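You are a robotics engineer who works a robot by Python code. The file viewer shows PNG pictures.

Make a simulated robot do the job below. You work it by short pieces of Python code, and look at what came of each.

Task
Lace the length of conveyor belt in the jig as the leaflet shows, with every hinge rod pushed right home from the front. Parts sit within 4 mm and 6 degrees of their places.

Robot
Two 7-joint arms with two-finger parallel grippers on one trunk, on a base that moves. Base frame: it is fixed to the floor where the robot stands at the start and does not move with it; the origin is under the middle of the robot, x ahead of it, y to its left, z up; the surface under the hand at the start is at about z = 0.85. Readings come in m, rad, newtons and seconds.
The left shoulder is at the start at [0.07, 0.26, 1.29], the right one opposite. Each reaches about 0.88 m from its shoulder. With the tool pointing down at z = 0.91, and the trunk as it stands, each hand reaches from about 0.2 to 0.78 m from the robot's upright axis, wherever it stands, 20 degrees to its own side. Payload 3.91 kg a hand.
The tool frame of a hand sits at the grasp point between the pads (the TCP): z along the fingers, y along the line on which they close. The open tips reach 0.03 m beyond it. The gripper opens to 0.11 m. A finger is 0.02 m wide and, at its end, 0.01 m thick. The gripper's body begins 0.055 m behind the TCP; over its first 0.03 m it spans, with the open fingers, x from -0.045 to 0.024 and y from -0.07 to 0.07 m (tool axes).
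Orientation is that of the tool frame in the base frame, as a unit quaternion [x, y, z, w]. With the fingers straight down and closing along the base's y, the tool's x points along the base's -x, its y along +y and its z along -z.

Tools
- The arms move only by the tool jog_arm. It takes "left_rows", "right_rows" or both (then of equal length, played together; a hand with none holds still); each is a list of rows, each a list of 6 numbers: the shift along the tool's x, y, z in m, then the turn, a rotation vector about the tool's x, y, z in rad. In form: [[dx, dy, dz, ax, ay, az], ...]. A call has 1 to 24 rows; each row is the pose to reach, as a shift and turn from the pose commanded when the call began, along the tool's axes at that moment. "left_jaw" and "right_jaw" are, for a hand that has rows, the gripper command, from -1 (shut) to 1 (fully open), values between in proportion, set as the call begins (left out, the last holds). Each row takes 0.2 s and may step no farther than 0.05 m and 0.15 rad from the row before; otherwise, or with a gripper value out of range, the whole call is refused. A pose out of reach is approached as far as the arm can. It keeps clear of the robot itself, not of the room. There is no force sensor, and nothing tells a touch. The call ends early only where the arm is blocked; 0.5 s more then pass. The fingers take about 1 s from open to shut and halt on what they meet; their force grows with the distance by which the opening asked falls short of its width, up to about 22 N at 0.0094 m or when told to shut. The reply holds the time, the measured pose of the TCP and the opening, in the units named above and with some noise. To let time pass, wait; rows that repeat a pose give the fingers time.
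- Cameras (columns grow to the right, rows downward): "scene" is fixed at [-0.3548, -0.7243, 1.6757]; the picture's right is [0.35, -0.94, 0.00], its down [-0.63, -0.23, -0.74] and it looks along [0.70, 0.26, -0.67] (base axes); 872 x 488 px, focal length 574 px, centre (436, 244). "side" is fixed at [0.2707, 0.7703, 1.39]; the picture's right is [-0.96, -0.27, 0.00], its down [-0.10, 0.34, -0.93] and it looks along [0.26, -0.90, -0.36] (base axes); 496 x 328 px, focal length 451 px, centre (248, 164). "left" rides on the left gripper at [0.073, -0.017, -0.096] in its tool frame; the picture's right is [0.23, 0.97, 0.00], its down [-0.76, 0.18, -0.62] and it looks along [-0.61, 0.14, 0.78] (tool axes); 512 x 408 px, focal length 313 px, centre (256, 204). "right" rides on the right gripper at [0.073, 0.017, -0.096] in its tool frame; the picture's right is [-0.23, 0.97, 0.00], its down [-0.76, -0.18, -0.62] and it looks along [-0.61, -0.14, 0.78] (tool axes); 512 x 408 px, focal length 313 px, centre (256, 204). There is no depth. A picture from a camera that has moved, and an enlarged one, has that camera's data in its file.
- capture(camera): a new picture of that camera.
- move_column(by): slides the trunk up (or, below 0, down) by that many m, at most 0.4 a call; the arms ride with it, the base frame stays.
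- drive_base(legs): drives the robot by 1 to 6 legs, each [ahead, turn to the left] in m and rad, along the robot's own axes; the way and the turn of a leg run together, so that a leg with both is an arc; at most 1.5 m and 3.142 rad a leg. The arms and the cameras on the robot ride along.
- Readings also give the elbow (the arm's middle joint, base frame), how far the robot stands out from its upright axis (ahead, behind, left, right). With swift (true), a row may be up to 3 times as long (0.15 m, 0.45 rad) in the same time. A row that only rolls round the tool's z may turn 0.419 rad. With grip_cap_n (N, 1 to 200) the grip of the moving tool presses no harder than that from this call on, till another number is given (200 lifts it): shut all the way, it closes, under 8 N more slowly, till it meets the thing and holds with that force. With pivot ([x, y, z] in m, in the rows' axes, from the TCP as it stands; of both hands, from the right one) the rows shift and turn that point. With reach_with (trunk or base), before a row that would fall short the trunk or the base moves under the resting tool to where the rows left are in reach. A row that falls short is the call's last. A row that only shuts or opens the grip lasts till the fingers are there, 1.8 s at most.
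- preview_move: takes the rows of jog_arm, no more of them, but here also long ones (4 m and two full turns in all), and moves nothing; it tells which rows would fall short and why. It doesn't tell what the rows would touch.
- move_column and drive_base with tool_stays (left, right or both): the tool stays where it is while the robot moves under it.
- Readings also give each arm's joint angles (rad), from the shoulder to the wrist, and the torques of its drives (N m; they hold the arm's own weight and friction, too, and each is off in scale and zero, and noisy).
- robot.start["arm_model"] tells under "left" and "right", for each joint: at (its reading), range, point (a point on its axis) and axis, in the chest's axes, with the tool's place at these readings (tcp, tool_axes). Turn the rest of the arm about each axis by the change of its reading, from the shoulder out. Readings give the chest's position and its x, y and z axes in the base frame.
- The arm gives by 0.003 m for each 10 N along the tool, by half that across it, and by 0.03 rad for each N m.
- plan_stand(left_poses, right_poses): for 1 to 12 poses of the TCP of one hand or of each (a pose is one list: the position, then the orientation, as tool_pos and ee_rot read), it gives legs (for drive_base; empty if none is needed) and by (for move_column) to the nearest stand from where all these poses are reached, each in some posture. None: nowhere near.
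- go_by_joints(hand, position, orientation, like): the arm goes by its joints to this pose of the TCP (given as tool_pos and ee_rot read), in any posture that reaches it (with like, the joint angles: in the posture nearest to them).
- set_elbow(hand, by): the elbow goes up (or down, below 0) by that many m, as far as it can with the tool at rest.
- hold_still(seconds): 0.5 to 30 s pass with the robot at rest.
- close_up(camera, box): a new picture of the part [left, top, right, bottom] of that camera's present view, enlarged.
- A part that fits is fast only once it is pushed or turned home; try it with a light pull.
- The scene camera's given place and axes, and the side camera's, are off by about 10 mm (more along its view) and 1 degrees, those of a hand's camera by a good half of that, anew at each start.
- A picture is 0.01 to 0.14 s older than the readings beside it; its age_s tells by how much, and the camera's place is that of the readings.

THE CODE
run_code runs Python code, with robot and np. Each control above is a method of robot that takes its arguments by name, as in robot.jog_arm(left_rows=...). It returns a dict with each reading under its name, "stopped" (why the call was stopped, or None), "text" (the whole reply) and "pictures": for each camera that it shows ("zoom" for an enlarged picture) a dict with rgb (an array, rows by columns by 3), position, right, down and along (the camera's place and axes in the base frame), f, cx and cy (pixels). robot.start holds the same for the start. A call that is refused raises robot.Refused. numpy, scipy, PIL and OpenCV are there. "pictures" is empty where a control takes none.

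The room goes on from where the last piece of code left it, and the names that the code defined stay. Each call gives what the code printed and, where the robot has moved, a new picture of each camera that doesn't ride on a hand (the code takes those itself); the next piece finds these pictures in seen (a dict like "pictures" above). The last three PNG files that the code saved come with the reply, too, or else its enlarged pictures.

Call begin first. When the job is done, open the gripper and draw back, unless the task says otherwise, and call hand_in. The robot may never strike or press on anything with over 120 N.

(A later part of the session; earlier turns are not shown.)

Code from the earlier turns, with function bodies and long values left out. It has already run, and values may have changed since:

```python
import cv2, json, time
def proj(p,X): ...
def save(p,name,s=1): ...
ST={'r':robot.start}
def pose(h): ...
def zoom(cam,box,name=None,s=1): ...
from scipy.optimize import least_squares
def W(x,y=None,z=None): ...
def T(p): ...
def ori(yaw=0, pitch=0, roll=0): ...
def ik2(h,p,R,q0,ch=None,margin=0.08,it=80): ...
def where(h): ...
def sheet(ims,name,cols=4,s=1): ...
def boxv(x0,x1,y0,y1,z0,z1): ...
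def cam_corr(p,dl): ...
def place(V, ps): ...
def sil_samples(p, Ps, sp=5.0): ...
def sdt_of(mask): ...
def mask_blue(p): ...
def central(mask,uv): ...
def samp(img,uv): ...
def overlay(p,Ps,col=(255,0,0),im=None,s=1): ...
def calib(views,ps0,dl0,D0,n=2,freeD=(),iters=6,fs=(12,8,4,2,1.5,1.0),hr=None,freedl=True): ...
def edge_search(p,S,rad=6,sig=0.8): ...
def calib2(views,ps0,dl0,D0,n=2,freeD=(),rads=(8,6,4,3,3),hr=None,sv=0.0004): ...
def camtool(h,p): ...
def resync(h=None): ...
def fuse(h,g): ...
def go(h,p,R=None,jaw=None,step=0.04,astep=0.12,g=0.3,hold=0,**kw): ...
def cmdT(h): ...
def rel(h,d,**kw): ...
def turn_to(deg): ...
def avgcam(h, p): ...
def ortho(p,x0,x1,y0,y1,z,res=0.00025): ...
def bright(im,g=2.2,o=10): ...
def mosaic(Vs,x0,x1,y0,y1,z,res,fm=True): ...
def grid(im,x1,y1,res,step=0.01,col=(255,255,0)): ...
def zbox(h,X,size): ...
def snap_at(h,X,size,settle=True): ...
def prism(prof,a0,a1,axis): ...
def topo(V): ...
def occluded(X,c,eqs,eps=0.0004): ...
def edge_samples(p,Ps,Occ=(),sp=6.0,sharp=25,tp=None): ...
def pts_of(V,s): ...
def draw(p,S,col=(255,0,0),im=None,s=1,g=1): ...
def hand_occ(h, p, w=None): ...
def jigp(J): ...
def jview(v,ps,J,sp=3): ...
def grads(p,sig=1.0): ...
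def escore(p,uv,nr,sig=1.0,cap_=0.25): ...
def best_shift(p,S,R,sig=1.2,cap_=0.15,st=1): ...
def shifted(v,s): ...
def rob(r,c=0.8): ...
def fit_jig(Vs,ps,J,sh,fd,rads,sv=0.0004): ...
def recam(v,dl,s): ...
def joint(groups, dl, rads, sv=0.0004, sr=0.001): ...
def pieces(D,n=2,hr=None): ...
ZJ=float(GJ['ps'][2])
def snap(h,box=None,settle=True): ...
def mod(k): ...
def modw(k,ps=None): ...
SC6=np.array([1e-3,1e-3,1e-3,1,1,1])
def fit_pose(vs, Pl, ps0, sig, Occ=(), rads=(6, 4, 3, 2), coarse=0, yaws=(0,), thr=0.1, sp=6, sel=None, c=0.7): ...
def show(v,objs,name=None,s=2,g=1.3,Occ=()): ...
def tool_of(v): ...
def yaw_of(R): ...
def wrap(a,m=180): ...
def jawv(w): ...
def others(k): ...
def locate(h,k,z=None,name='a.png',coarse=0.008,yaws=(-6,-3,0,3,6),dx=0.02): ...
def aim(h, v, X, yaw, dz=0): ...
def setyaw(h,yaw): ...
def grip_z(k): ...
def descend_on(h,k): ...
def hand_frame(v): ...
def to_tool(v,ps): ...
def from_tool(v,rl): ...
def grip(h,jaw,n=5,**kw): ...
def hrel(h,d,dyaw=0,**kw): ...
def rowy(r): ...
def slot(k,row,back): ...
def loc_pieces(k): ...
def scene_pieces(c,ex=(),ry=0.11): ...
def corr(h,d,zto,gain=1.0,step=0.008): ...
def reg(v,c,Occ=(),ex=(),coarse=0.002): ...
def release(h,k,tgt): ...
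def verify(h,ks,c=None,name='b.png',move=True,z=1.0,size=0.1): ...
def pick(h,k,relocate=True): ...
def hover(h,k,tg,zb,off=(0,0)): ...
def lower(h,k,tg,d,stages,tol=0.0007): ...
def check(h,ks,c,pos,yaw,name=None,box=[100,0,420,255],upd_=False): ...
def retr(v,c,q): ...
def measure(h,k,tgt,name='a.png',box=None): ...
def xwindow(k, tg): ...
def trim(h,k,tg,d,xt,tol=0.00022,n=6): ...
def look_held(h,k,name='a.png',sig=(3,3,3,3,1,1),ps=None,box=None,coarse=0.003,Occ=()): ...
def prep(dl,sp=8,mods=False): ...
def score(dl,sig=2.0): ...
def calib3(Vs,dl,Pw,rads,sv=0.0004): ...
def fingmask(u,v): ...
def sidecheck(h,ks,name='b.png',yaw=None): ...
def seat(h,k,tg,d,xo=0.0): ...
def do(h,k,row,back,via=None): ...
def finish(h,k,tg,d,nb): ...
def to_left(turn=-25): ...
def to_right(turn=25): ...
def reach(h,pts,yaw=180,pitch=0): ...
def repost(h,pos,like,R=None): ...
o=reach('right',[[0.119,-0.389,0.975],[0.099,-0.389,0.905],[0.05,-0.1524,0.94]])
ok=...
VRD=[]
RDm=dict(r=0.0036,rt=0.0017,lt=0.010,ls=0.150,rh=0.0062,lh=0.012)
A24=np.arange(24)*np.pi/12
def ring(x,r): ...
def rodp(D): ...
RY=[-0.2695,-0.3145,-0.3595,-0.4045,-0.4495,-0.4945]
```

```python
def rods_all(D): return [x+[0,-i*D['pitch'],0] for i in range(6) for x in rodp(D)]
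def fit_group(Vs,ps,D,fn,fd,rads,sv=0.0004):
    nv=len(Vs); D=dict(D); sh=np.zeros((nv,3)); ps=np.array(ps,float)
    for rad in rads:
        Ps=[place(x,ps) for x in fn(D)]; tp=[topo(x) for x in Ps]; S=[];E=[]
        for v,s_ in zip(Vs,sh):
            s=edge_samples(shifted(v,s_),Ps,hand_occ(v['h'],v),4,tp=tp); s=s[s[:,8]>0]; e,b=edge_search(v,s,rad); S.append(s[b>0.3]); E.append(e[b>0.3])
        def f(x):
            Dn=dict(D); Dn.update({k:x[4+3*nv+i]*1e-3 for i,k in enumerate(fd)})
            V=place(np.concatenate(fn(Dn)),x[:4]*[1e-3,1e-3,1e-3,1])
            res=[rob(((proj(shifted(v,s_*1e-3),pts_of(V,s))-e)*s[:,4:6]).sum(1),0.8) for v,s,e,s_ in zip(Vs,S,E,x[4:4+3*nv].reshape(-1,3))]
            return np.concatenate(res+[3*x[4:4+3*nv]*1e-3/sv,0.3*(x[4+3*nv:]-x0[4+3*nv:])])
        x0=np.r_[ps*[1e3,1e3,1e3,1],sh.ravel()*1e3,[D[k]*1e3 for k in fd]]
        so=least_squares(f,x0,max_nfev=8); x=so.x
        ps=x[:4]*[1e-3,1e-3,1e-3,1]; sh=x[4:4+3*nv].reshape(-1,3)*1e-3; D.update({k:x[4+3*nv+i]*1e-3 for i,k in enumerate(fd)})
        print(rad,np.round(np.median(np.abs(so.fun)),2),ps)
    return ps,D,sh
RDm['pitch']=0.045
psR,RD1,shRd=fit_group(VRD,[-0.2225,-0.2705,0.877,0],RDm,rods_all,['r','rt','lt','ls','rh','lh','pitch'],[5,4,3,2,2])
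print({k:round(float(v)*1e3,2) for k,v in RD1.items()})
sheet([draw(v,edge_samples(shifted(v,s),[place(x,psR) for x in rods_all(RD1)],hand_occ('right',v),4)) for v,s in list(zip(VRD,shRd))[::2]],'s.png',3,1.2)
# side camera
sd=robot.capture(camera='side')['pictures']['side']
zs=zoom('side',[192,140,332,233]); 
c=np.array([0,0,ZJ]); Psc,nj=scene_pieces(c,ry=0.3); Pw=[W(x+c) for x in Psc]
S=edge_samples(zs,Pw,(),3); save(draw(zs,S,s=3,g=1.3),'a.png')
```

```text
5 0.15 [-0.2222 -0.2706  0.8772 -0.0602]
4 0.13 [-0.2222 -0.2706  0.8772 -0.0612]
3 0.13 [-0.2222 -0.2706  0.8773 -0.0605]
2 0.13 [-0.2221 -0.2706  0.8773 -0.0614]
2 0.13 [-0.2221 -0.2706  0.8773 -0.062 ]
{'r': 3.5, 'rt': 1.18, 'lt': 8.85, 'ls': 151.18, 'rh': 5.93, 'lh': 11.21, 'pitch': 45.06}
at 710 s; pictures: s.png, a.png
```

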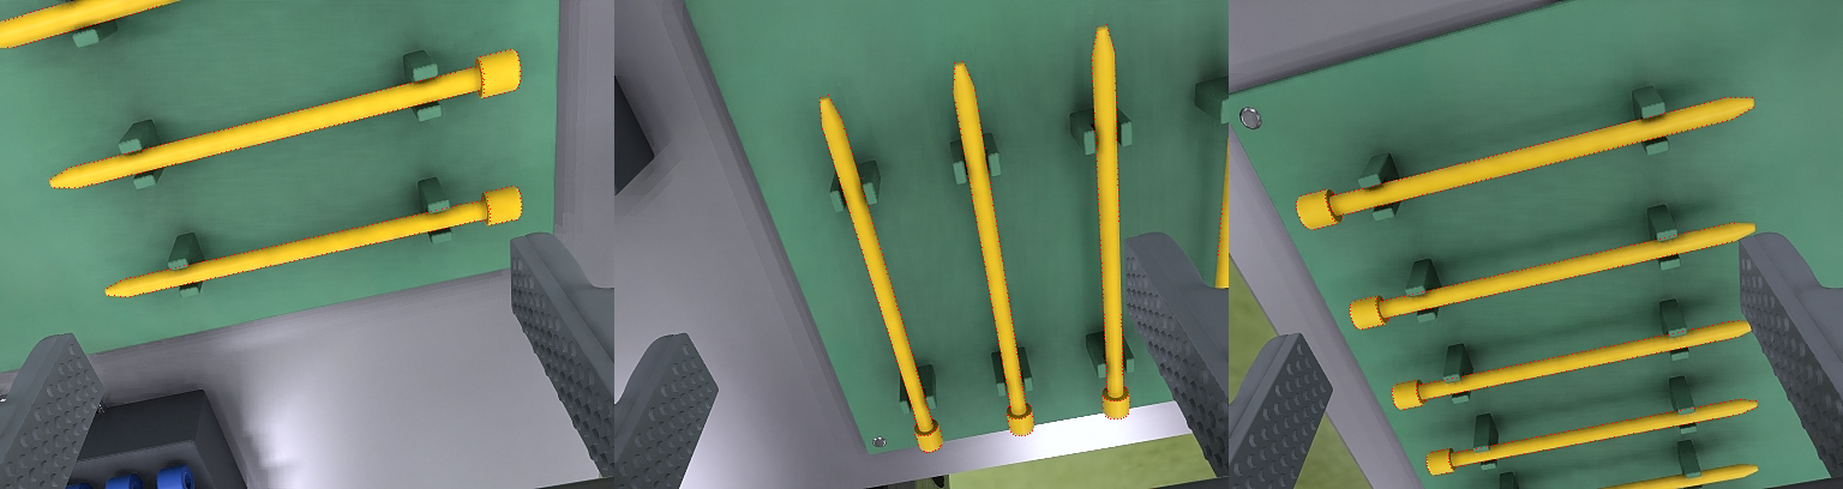

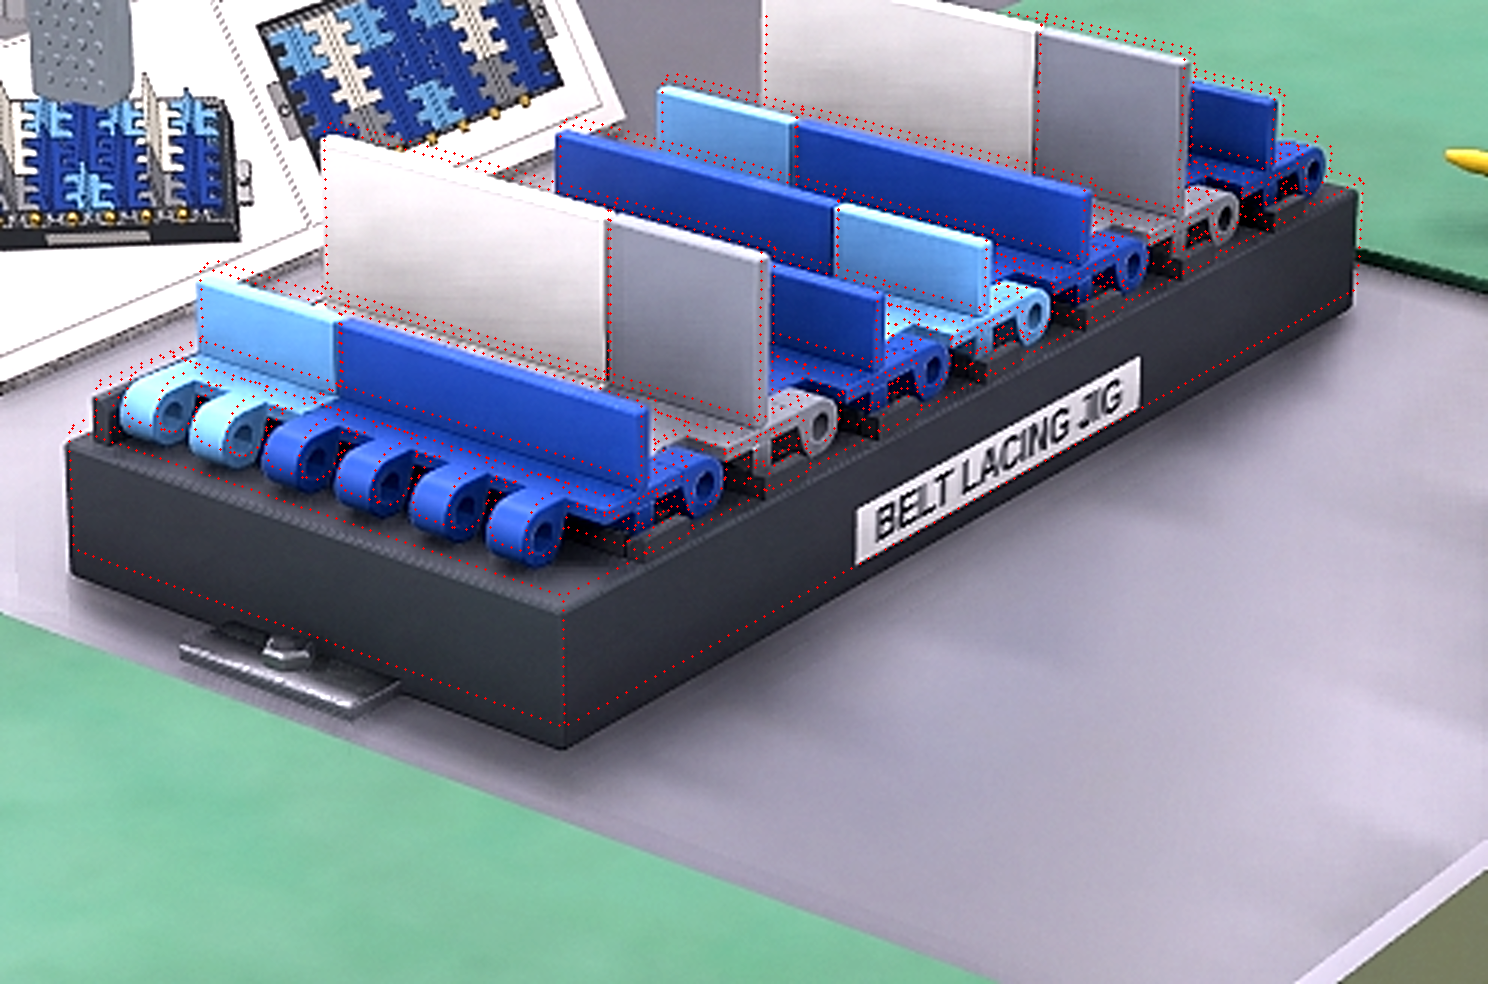

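```python
_jigp=jigp
def jigp(J):
    P=_jigp(J); P[-1]=boxv(-J['half']-J['bf'],J['half']+J['bb'],-J['bw'],J['bw'],-0.040,0); return P
RD_=dict(RD1)
RODS={i:dict(ps=np.array([psR[0],psR[1]-i*RD1['pitch'],psR[2],0,0,0]),at='rack') for i in range(6)}
Psc,nj=scene_pieces(c,ry=0.3); Pw=[W(x+c) for x in Psc]+[place(x,psR) for x in rods_all(RD1)]
zs2=zoom('side',[228,152,311,207]); zs3=zoom('side',[275,135,358,190]); zs4=zoom('side',[322,128,405,183])
def fit_fixed(Vs,Pw,dl,rads):
    Vw=np.concatenate(Pw); tpw=[topo(x) for x in Pw]
    for rad in rads:
        S=[];E=[];X=[]
        for v in Vs:
            s=edge_samples(cam_corr(v,dl),Pw,(),4,tp=tpw); e,b=edge_search(v,s,rad); k=b>0.15; S.append(s[k]); E.append(e[k]); X.append(pts_of(Vw,s[k]))
        f=lambda x:np.concatenate([0.15*x]+[rob(((proj(cam_corr(v,x*1e-3),XX)-e)*s[:,4:6]).sum(1),0.6) for v,s,e,XX in zip(Vs,S,E,X)])
        so=least_squares(f,dl*1e3,max_nfev=15); dl=so.x*1e-3; print(rad,np.round(np.median(np.abs(so.fun)),2),dl)
    return dl
S=edge_samples(zs,Pw,(),3); d_,sc=best_shift(zs,S,10); print(d_,sc)
dlS=np.array([0,0,0,d_[1]/zs['f'],-d_[0]/zs['f'],0])
dlS=fit_fixed([zs],Pw,dlS,[4,3,2,2]); dlS=fit_fixed([zs,zs2,zs3,zs4],Pw,dlS,[4,3,2,2])
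sheet([draw(v,edge_samples(cam_corr(v,dlS),Pw,(),4),s=1.8,g=1.2) for v in (zs,zs2,zs3,zs4)],'a.png',2)
```

```text
[0 2] 0.9357785595929984
4 0.7 [-0.0005 -0.0006 -0.0012  0.0021  0.0013  0.004 ]
3 0.65 [ 0.0001 -0.0011 -0.0004  0.0018  0.0009  0.0044]
2 0.57 [ 0.0009 -0.0013 -0.0013  0.0017  0.0003  0.0045]
2 0.57 [ 0.0009 -0.0013 -0.0014  0.0016  0.0003  0.0044]
4 0.65 [ 0.0001 -0.0002 -0.0014  0.0024  0.0008  0.0047]
3 0.6 [ 0.0004 -0.0001 -0.0017  0.0025  0.0007  0.0048]
2 0.52 [ 0.0006 -0.0002 -0.0023  0.0024  0.0005  0.0049]
2 0.52 [ 0.0006 -0.0001 -0.0023  0.0025  0.0005  0.0049]
at 710 s; pictures: a.png
```

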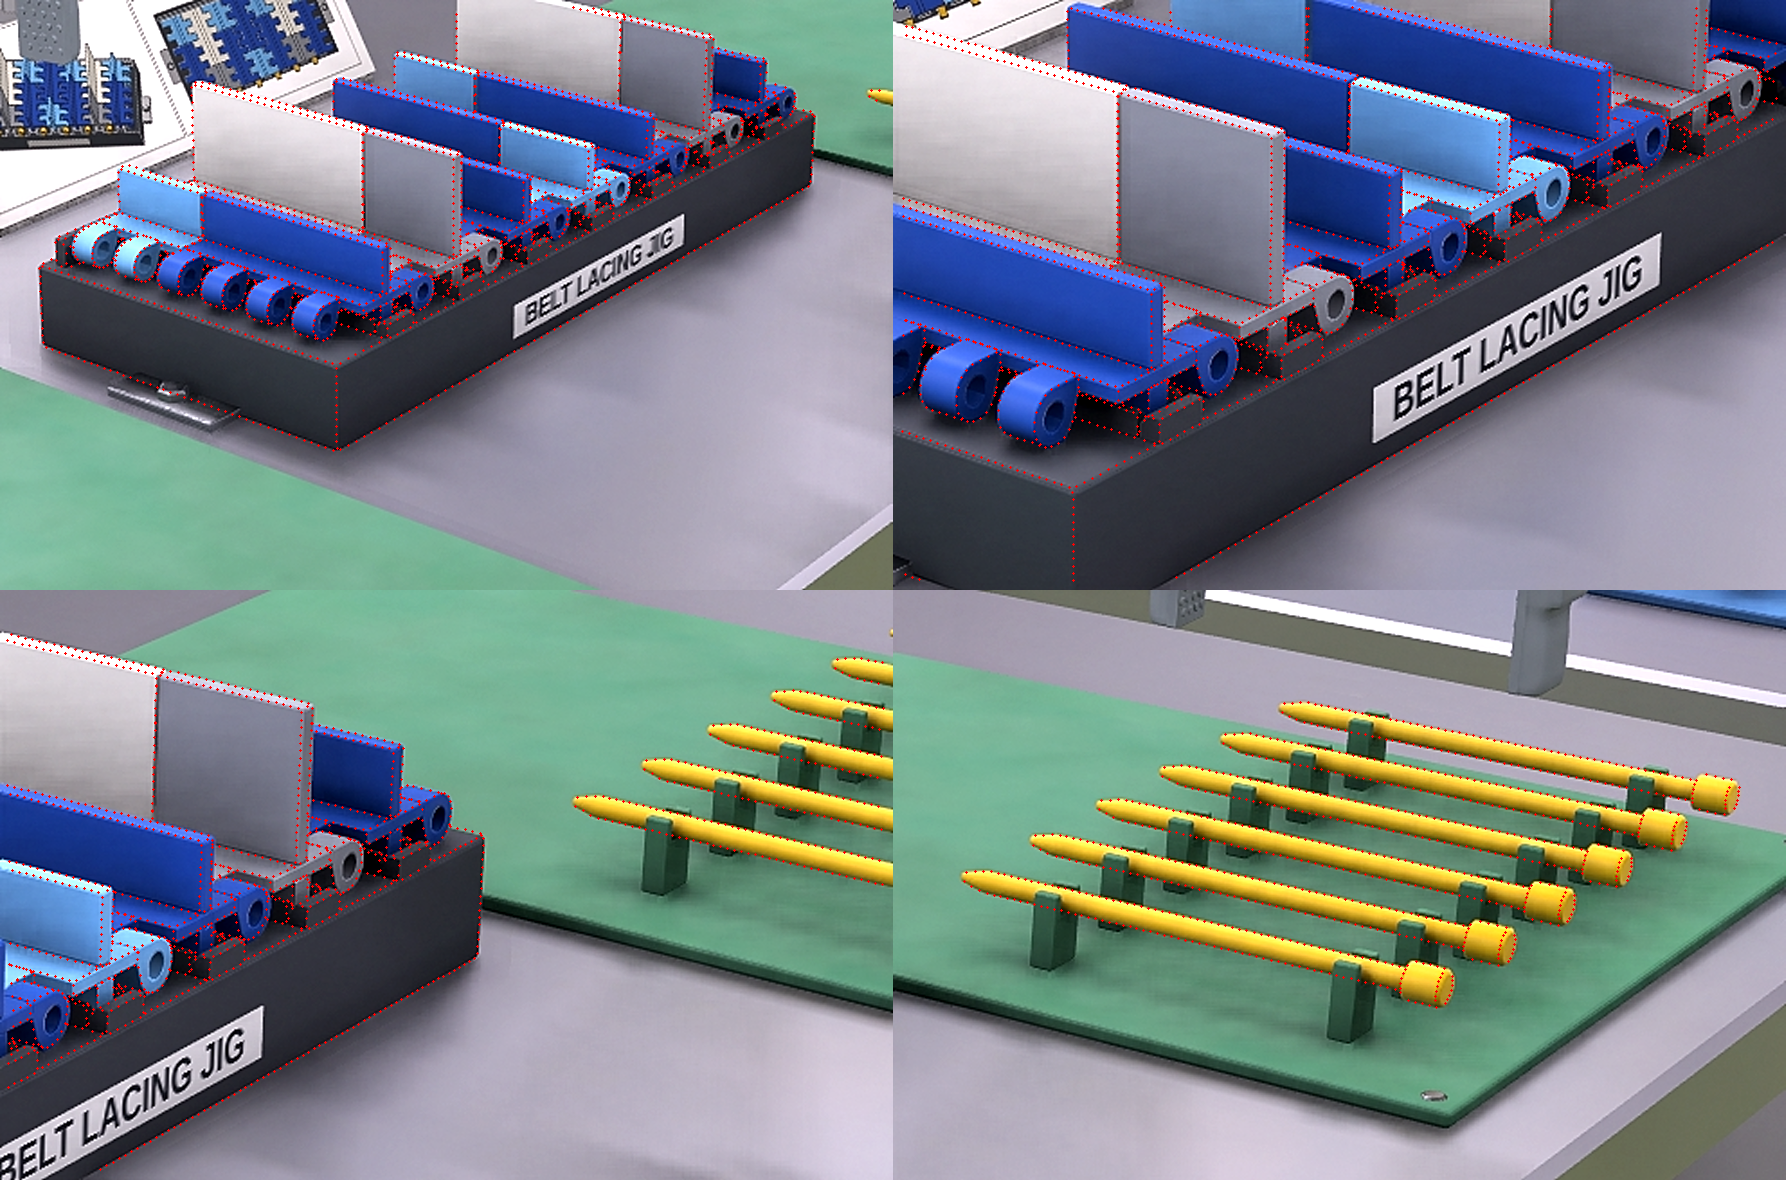

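```python
ZH=ZJ+0.008; GX=0.043; GZ=0.022
def hy(j): return (3.5-j)*0.0508   # hinge j = 1..6
def reach2(h,pts,yaw=180):
    q=np.array(ST['r'][h+'_joint angles']); q[6]=-0.3; o=[]
    for p_ in pts:
        q,e,el=ik2(h,W(p_),ori(yaw),q,margin=0.06); o.append(np.r_[e*1e3,q])
    return np.round(o,2)
print(ST['r']['chest position'])
print(reach2('right',[[-0.179,-0.495,0.9],[-0.179,-0.27,0.9],[-0.179,-0.27,0.96],[-0.2,hy(6),0.96],[-0.2,hy(6),0.92],[-0.2,hy(4),0.92],[-0.2,hy(1),0.92],[-0.1,hy(1),0.92]]))
def rodw(ps): return [place(x,ps) for x in rodp(RD_)]
silonly=lambda s,X:s[:,8]>0
def rod_fit(v,ps,sig,Occ=(),coarse=0.003,rads=(5,4,3,2)):
    return fit_pose(v,rodp(RD_),ps,sig,Occ,rads=rads,coarse=coarse,thr=0.25,sp=4,sel=silonly)
def rod_down(h,i):
    ps=RODS[i]['ps']
    go(h,[ps[0]+0.105,ps[1],0.985],ori(180),jaw=jawv(0.06))
    v=snap(h,[92,0,412,255]); q,info=rod_fit(v,ps,[3,3,0.3,1,0.1,0.01],coarse=0.005); print('rod',i,q,info); show(v,[rodw(q)],'b.png')
    if info['inl']<0.6: return False
    RODS[i]['ps']=ps=np.r_[q[:2],psR[2],q[3],0,0]
    X=np.array([ps[0]+GX,ps[1]+GX*np.sin(np.radians(ps[3])),ps[2]+GZ])
    go(h,X+[0,0,0.03],ori(180+ps[3]),jaw=jawv(0.026),hold=3)
    r=go(h,X,step=0.01,g=0)
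    v=snap(h,[116,0,416,239]); q,info=rod_fit(v,ps,[0.3,3,0.3,1,0.1,0.01]); rl=to_tool(v,q); print('rod in tool',np.round(rl/SC6,2),info); show(v,[rodw(q)],'p.png')
    RODS[i]['rel']=rl
    return not r['bad'] and info['inl']>0.6 and abs(rl[1])<0.004
go('right',[-0.13,-0.30,0.99],ori(200))
print(rod_down('right',0)); where('right')
```

```text
[-0.0225, -0.2707, 1.3165]
[[ 0.    1.69  1.49 -2.32  1.92 -0.96 -0.19 -0.91]
 [ 0.16  1.58  0.87 -2.28  2.16 -0.96 -0.36 -0.11]
 [ 0.1   1.74  0.9  -2.26  2.28 -1.07 -0.26 -0.01]
 [ 0.12  1.68  0.45 -2.15  2.23 -1.08 -0.23  0.41]
 [ 0.03  1.59  0.44 -2.18  2.15 -1.04 -0.3   0.34]
 [ 0.    1.57  0.18 -2.1   1.94 -1.07 -0.18  0.43]
 [ 0.06  1.54 -0.18 -2.05  1.45 -1.1   0.03  0.36]
 [ 0.04  1.55 -0.19 -2.14  1.09 -1.05  0.23  0.06]]
rod 0 [-0.2225 -0.2701  0.8772 -0.0602 -0.002   0.    ] {'n': 171, 'inl': 0.98, 'med': 0.07}
rod in tool [-44.42   0.26 -22.2    0.13  -0.25   0.04] {'n': 248, 'inl': 0.99, 'med': 0.1}
True
right T [-0.1779 -0.2705  0.8996] ypr [179.88  -0.34   0.07] w 0.0262 q [ 1.51  0.9  -2.16  2.15 -1.03 -0.36 -0.12]
at 718 s; pictures: scene, side, b.png, p.png
```

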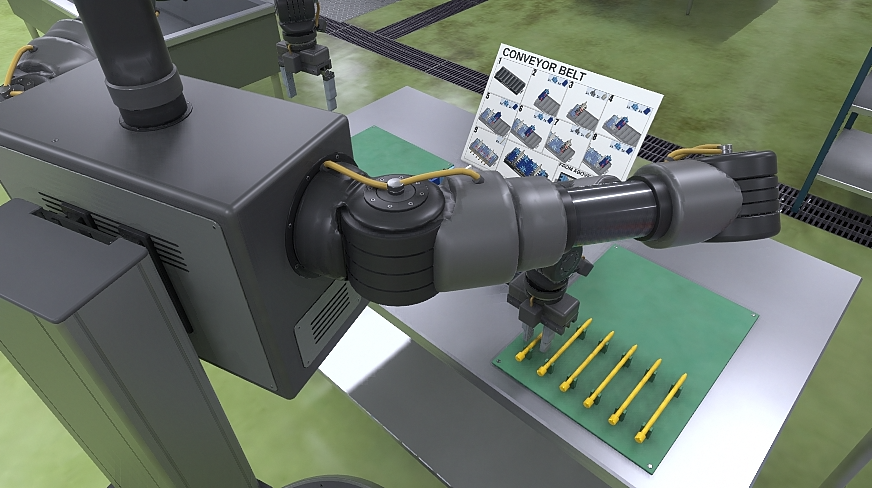

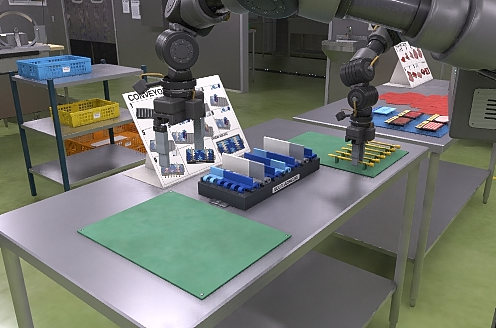

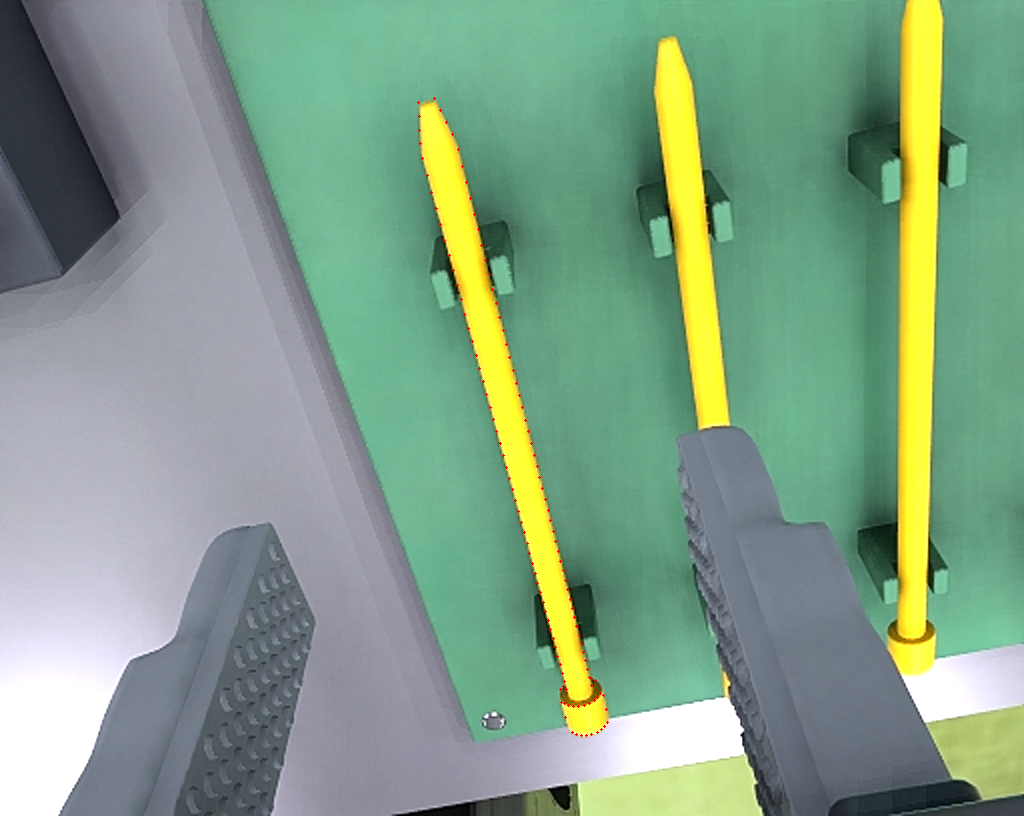

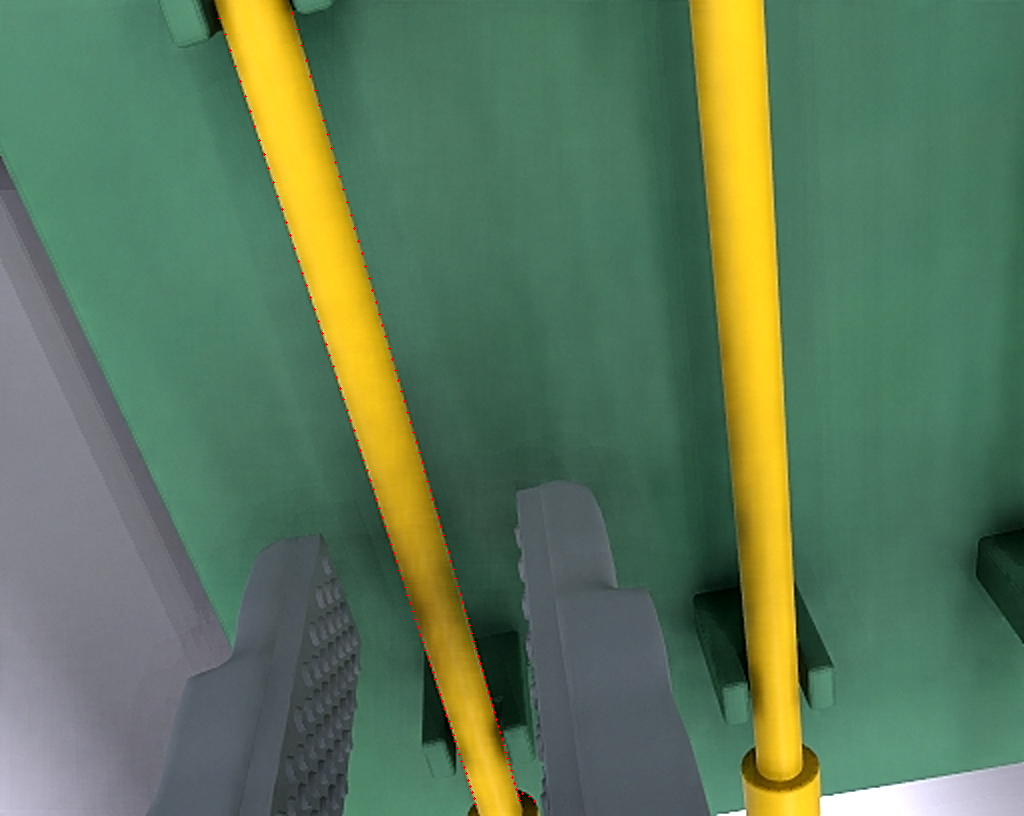

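```python
YB=0.0005  # a gripped part shows at this y in the right camera's tool frame
def rod_grab(h,i):
    rl=RODS[i]['rel']; hrel(h,[0,rl[1]-YB,0],rl[3]); w=grip(h,-1); print('width',w)
    if not 0.004<w<0.009: return False
    rel(h,[0,0,0.012],step=0.006); rel(h,[0,0,0.05],step=0.025)
    v=snap(h,[116,0,416,239]); q,info=rod_fit(v,from_tool(v,np.r_[rl[0],YB,rl[2],0,0,0]),[0.05,1,1,0.5,1.5,0.01],coarse=0); r2=to_tool(v,q); print('held rod',np.round(r2/SC6,2),info); show(v,[rodw(q)],'p.png')
    RODS[i]['rel']=np.r_[rl[0],YB,rl[2],0,rl[4],0]; RODS[i]['at']='hand'
    return info['inl']>0.6
def sidebox(X,wd=84):
    uv=proj(cam_corr(sd,dlS),W(X))[0]; hh=wd*328/496
    return [int(uv[0]-wd/2),int(uv[1]-hh/2),int(uv[0]-wd/2)+wd,int(uv[1]-hh/2)+int(round(hh))]
def rod_axis(ps,s): return T(place(np.array([[s,0,0]]),ps)[0])
def rod_side(h,i,j,name='a.png',held=True,ps=None,sig=(1,0.4,2,0.12,1.5,0.01),cx=-0.125):
    v=snap(h,[50,0,462,328]); hv=v
    if ps is None: ps=from_tool(v,RODS[i]['rel'])
    z=cam_corr(zoom('side',sidebox([cx,hy(j),ZH])),dlS)
    c=np.array([0,hy(j),ZJ]); oc=hand_occ(h,v)+[W(x+c) for x in scene_pieces(c)[0]]
    q,info=fit_pose(z,rodp(RD_),ps,sig,oc,rads=(7,5,3,2),thr=0.25,sp=3,sel=lambda s,X:(s[:,8]>0)&(T(place(X,ps))[:,0]<-0.078))
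    tip=rod_axis(q,RD_['ls']); gp=rod_axis(q,GX); ent=rod_axis(q,min(RD_['ls'],-0.076-q[0]))
    print('tip x %.1f | entry dy %.2f dz %.2f | grip dy %.2f dz %.2f | yaw %.2f pitch %.2f | shift'%(tip[0]*1e3,(ent[1]-hy(j))*1e3,(ent[2]-ZH)*1e3,(gp[1]-hy(j))*1e3,(gp[2]-ZH)*1e3,q[3],q[4]),np.round((q-ps)/SC6,2)[[0,1,2,4]],list(info.values()))
    if name:
        im=draw(z,edge_samples(z,rodw(q),oc,6),s=2.4,g=1.1); u=proj(z,W(-0.076,hy(j),ZH))[0]*2.4; cv2.drawMarker(im,(int(u[0]),int(u[1])),(0,255,0),cv2.MARKER_CROSS,10,1); save(im,name)
    return q,tip,gp,hv
def rod_to(h,i,j):
    rl=RODS[i]['rel']; X=np.array([-0.090-RD_['ls']-rl[0],hy(j)-YB,ZH-rl[2]])
    c=cmdT(h); r=go(h,[X[0]-0.012,c[1],0.965],ori(180))
    r=go(h,[X[0]-0.012,X[1],0.965])
    if r['bad']: return False
    r=go(h,X+[-0.012,0,0],step=0.015); r=go(h,X,step=0.006)
    return not r['bad']
ok=rod_grab('right',0)
if ok: ok=rod_to('right',0,1); where('right')
if ok: q,tip,gp,hv=rod_side('right',0,1)
```

```text
width 0.0059
held rod [-44.42   0.51 -22.4    0.11   0.54  -0.  ] {'n': 128, 'inl': 1.0, 'med': 0.08}
right T [-0.1971  0.1264  0.92  ] ypr [179.88  -0.02  -0.11] w 0.0059 q [ 1.51 -0.17 -2.    1.43 -1.14 -0.    0.33]
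tip x -89.7 | entry dy -1.01 dz 0.25 | grip dy -0.74 dz -0.24 | yaw -0.14 pitch -0.26 | shift [ 0.37  0.05 -0.61 -0.03] [167, 0.98, 0.24]
at 729 s; pictures: scene, side, p.png, a.png
```

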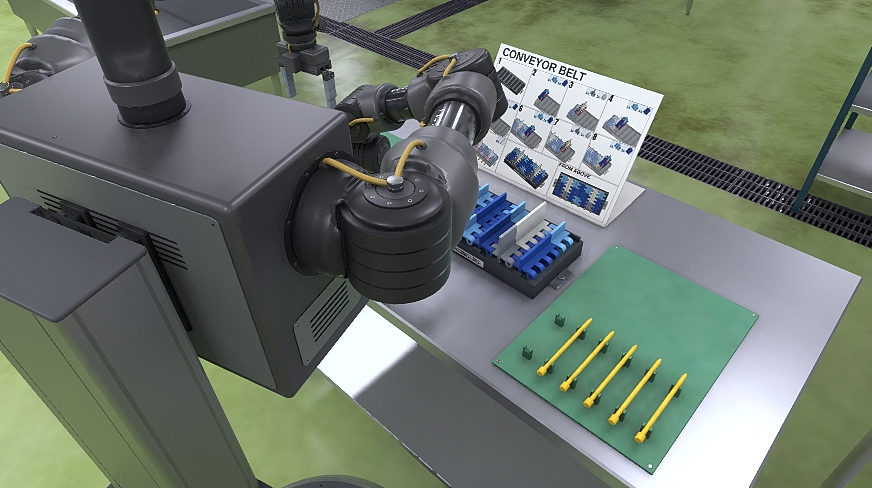

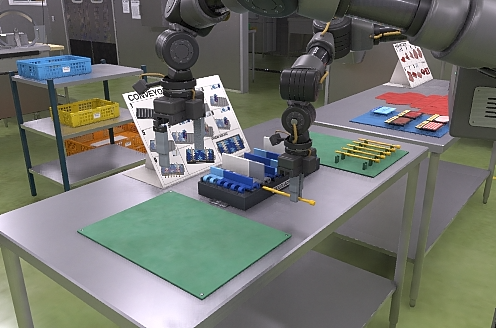

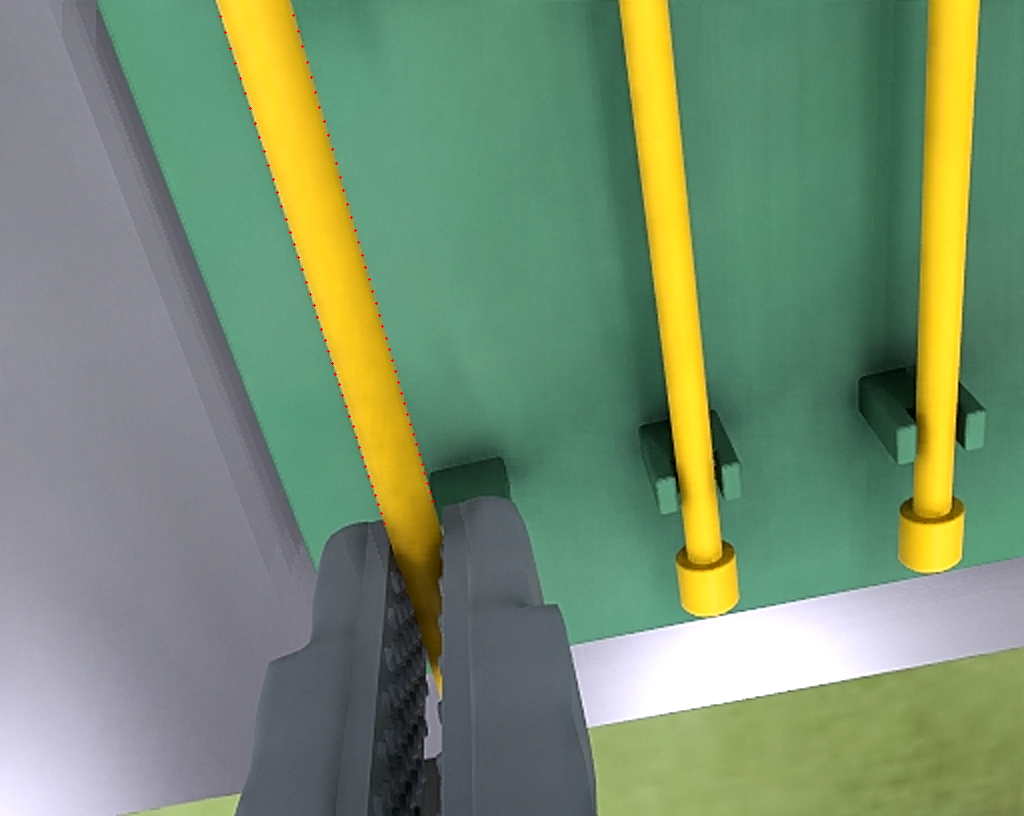

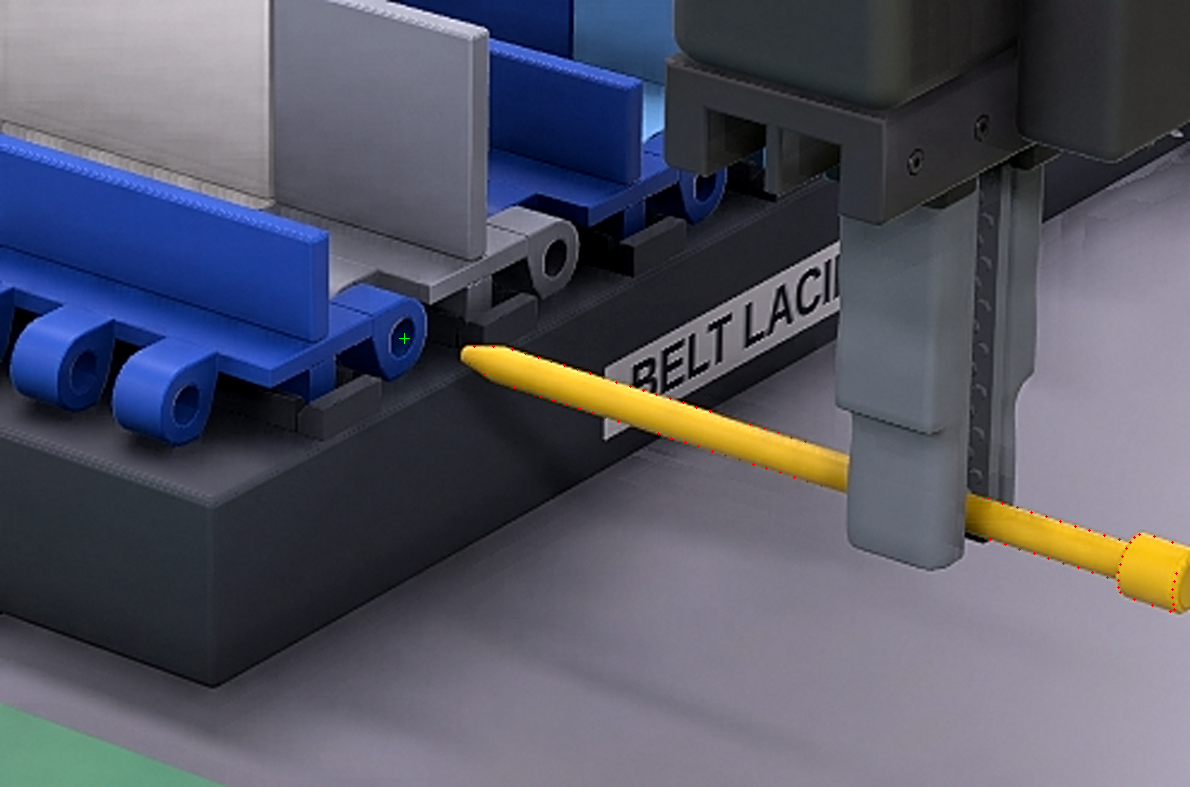

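```python
def rod_step(h,j,q,tip,gp,xt,gain=0.8,step=0.005,dz0=0.0):
    ent=rod_axis(q,min(RD_['ls'],-0.076-q[0])) if tip[0]<-0.074 else gp
    dy=np.clip(-(ent[1]-hy(j))*gain,-0.0012,0.0012); dz=np.clip(-(ent[2]-ZH-dz0)*gain,-0.0015,0.0015)
    return rel(h,[xt-tip[0],dy,dz],step=step)
rod_step('right',1,q,tip,gp,-0.079); q,tip,gp,hv=rod_side('right',0,1,name='b.png')
e=rod_axis(q,RD_['ls'])-[0,hy(1),ZH]
if np.hypot(e[1],e[2])<0.0013:
    rod_step('right',1,q,tip,gp,-0.060,step=0.004); q,tip,gp,hv=rod_side('right',0,1); print(ST['r']['right_joint torques'],cmdT('right')-T(pose('right')[0]))
```

```text
tip x -78.8 | entry dy 0.04 dz 0.78 | grip dy 0.20 dz 0.20 | yaw -0.08 pitch -0.31 | shift [ 0.57  0.07 -0.73 -0.08] [178, 0.98, 0.18]
tip x -60.5 | entry dy 0.92 dz 0.10 | grip dy 1.13 dz -0.30 | yaw -0.13 pitch -0.25 | shift [0.35 0.03 0.01 0.  ] [154, 0.98, 0.11]
[23.73, 0.46, 9.49, -0.83, 0.03, -0.01, 0.05] [ 0.0005 -0.0004 -0.0002]
at 732 s; pictures: scene, side, b.png, a.png
```

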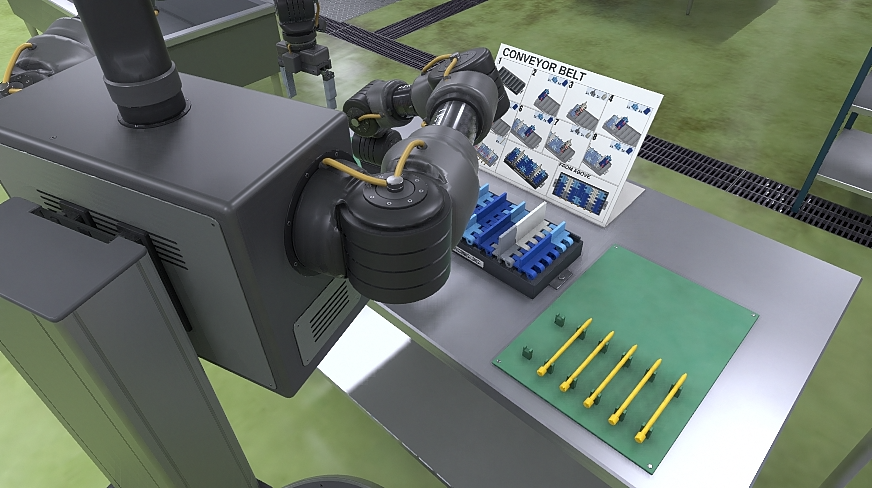

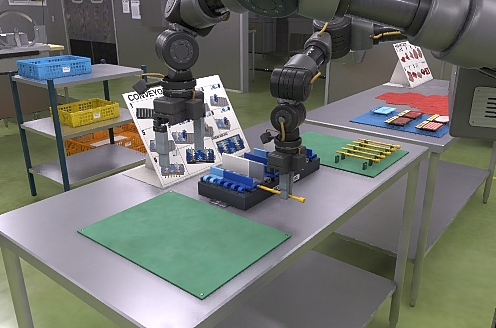

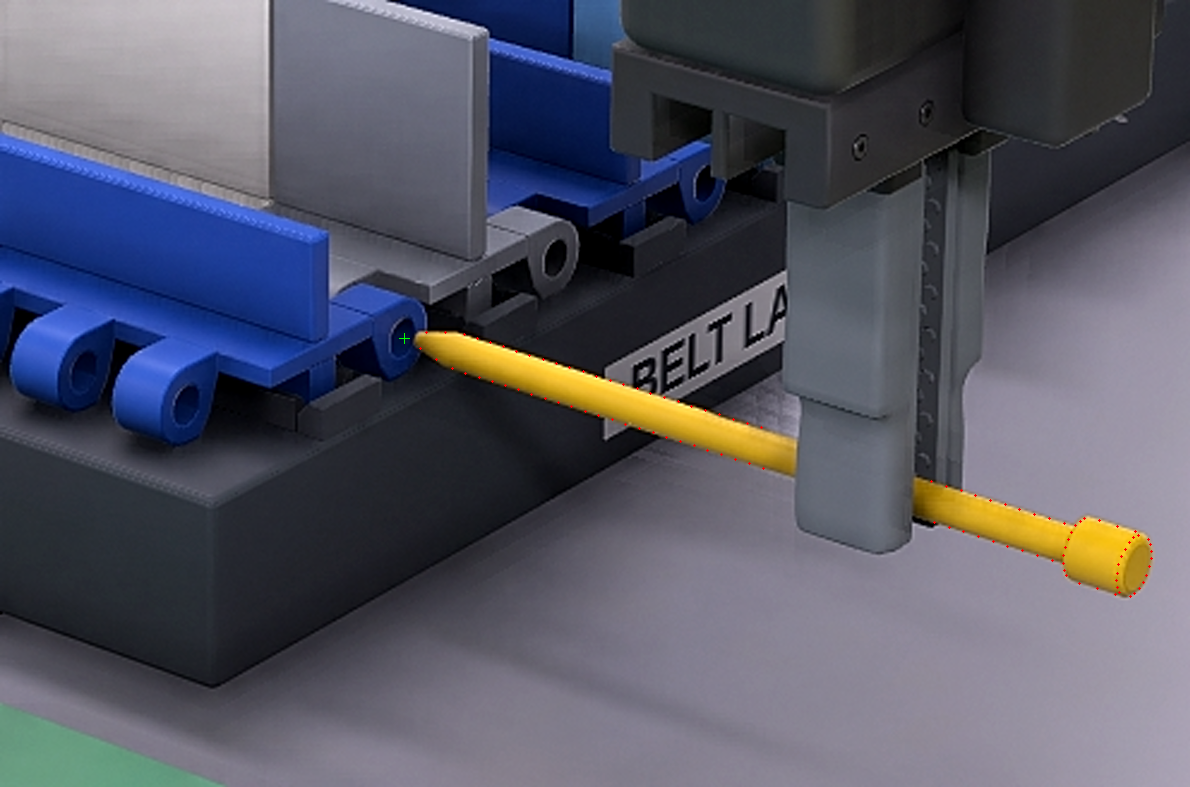

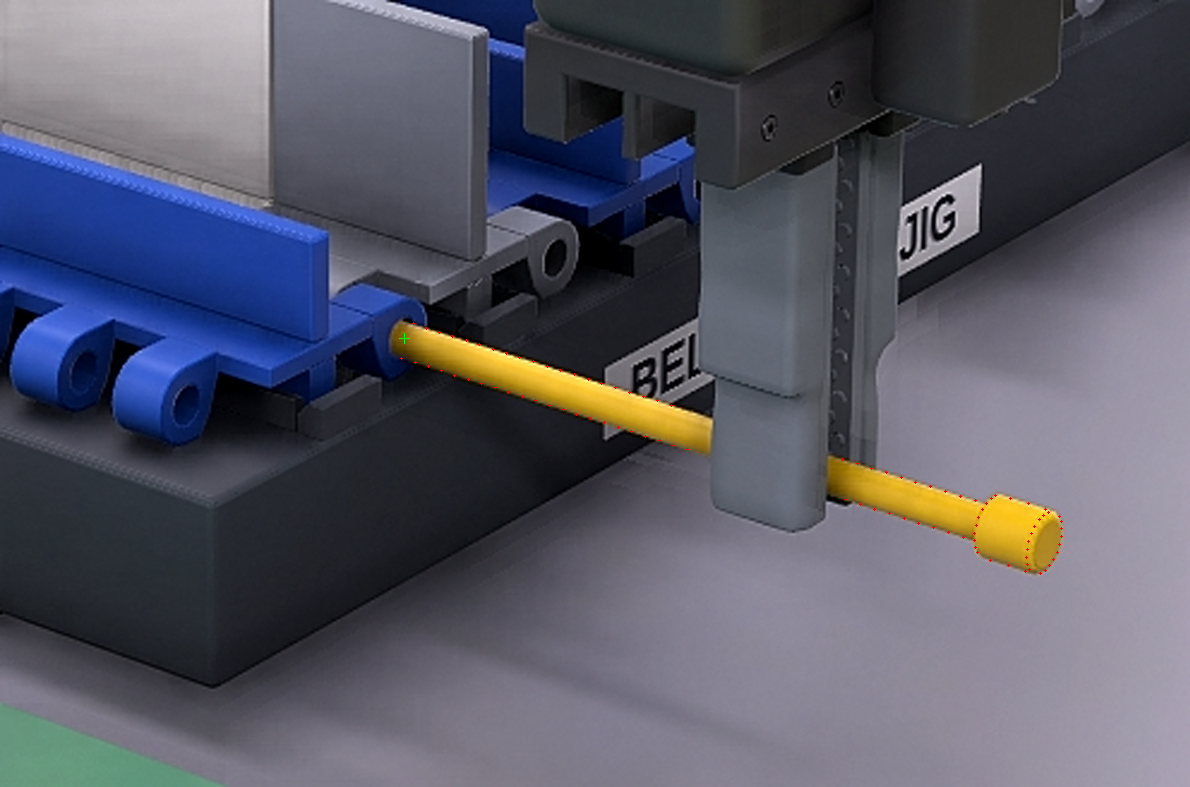

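```python
def rod_side(h,i,j,name='a.png',held=True,ps=None,sig=(1,0.4,2,0.12,1.5,0.01),cx=-0.125):
    v=snap(h,[70,0,442,296]); s2=''
    c=np.array([-0.05,hy(j),ZJ])
    if ps is None:
        ps=from_tool(v,RODS[i]['rel'])
        if T(tool_of(v)[0])[0]>-0.135:
            u,inf=reg(v,c,rodw(ps)); s2='reg %s %s'%(inf['inl'],inf['d'][:3])
            if inf['inl']>0.65: v=u; ps=from_tool(v,RODS[i]['rel']); sig=(1,0.2,2,0.12,1.5,0.01)
    z=cam_corr(zoom('side',sidebox([cx,hy(j),ZH])),dlS)
    oc=hand_occ(h,v)+[W(x+c) for x in scene_pieces(c)[0]]
    q,info=fit_pose(z,rodp(RD_),ps,sig,oc,rads=(7,5,3,2),thr=0.25,sp=3,sel=lambda s,X:(s[:,8]>0)&(T(place(X,ps))[:,0]<-0.078))
    tip=rod_axis(q,RD_['ls']); gp=rod_axis(q,GX); ent=rod_axis(q,min(RD_['ls'],-0.076-q[0]))
    print('tip x %.1f | entry dy %.2f dz %.2f | grip dy %.2f dz %.2f | yaw %.2f pitch %.2f | shift'%(tip[0]*1e3,(ent[1]-hy(j))*1e3,(ent[2]-ZH)*1e3,(gp[1]-hy(j))*1e3,(gp[2]-ZH)*1e3,q[3],q[4]),np.round((q-ps)/SC6,2)[[0,1,2,4]],info['inl'],'lag',np.round((cmdT(h)-T(tool_of(v)[0]))*1e3,1),s2)
    if name:
        im=draw(z,edge_samples(z,rodw(q),oc,6),s=2.4,g=1.1); u=proj(z,W(-0.076,hy(j),ZH))[0]*2.4; cv2.drawMarker(im,(int(u[0]),int(u[1])),(0,255,0),cv2.MARKER_CROSS,10,1); save(im,name)
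    ST['slip']=(q-ps)[0]; ST['inl']=info['inl']
    return q,tip,gp,v
def feed(h,i,j,q,tip,gp,xs):
    for xt in xs:
        r=rod_step(h,j,q,tip,gp,xt,gain=0.5,step=0.005); q,tip,gp,hv=rod_side(h,i,j)
        if r['bad'] or xt-tip[0]>0.0028 or ST['inl']<0.7: print('NOT ADVANCING',ST['r'][h+'_joint torques']); return False,q,tip,gp,hv
    return True,q,tip,gp,hv
ok,q,tip,gp,hv=feed('right',0,1,q,tip,gp,[-0.042,-0.024,-0.007,0.009]); print(ok,ST['r']['right_joint torques']); save(hv,'b.png',2)
```

```text
tip x -41.7 | entry dy 0.18 dz 0.42 | grip dy 0.28 dz 0.07 | yaw -0.08 pitch -0.27 | shift [ 0.39  0.04 -0.2  -0.05] 0.97 lag [ 0.  -0.  -0.9] 
tip x -23.7 | entry dy -0.33 dz 0.11 | grip dy -0.20 dz -0.06 | yaw -0.13 pitch -0.18 | shift [ 1.08  0.03 -0.55  0.06] 0.98 lag [ 0.5  0.3 -1.2] reg 0.74 [0.1, -1.0, -0.1]
tip x -7.1 | entry dy 0.56 dz -0.54 | grip dy 0.58 dz -0.74 | yaw -0.03 pitch -0.29 | shift [ 1.4   0.04 -0.55 -0.04] 1.0 lag [ 0.9 -0.4 -0.4] reg 0.75 [0.4, -0.5, -0.3]
tip x 8.7 | entry dy -0.00 dz 0.10 | grip dy 0.05 dz 0.09 | yaw -0.12 pitch -0.02 | shift [ 1.37  0.04 -0.57  0.23] 0.99 lag [ 1.1 -0.1 -1.1] reg 0.75 [1.5, -0.2, -0.5]
True [25.12, -0.55, 7.4, -1.59, 0.07, -0.02, 0.01]
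at 739 s; pictures: scene, side, a.png, b.png
```

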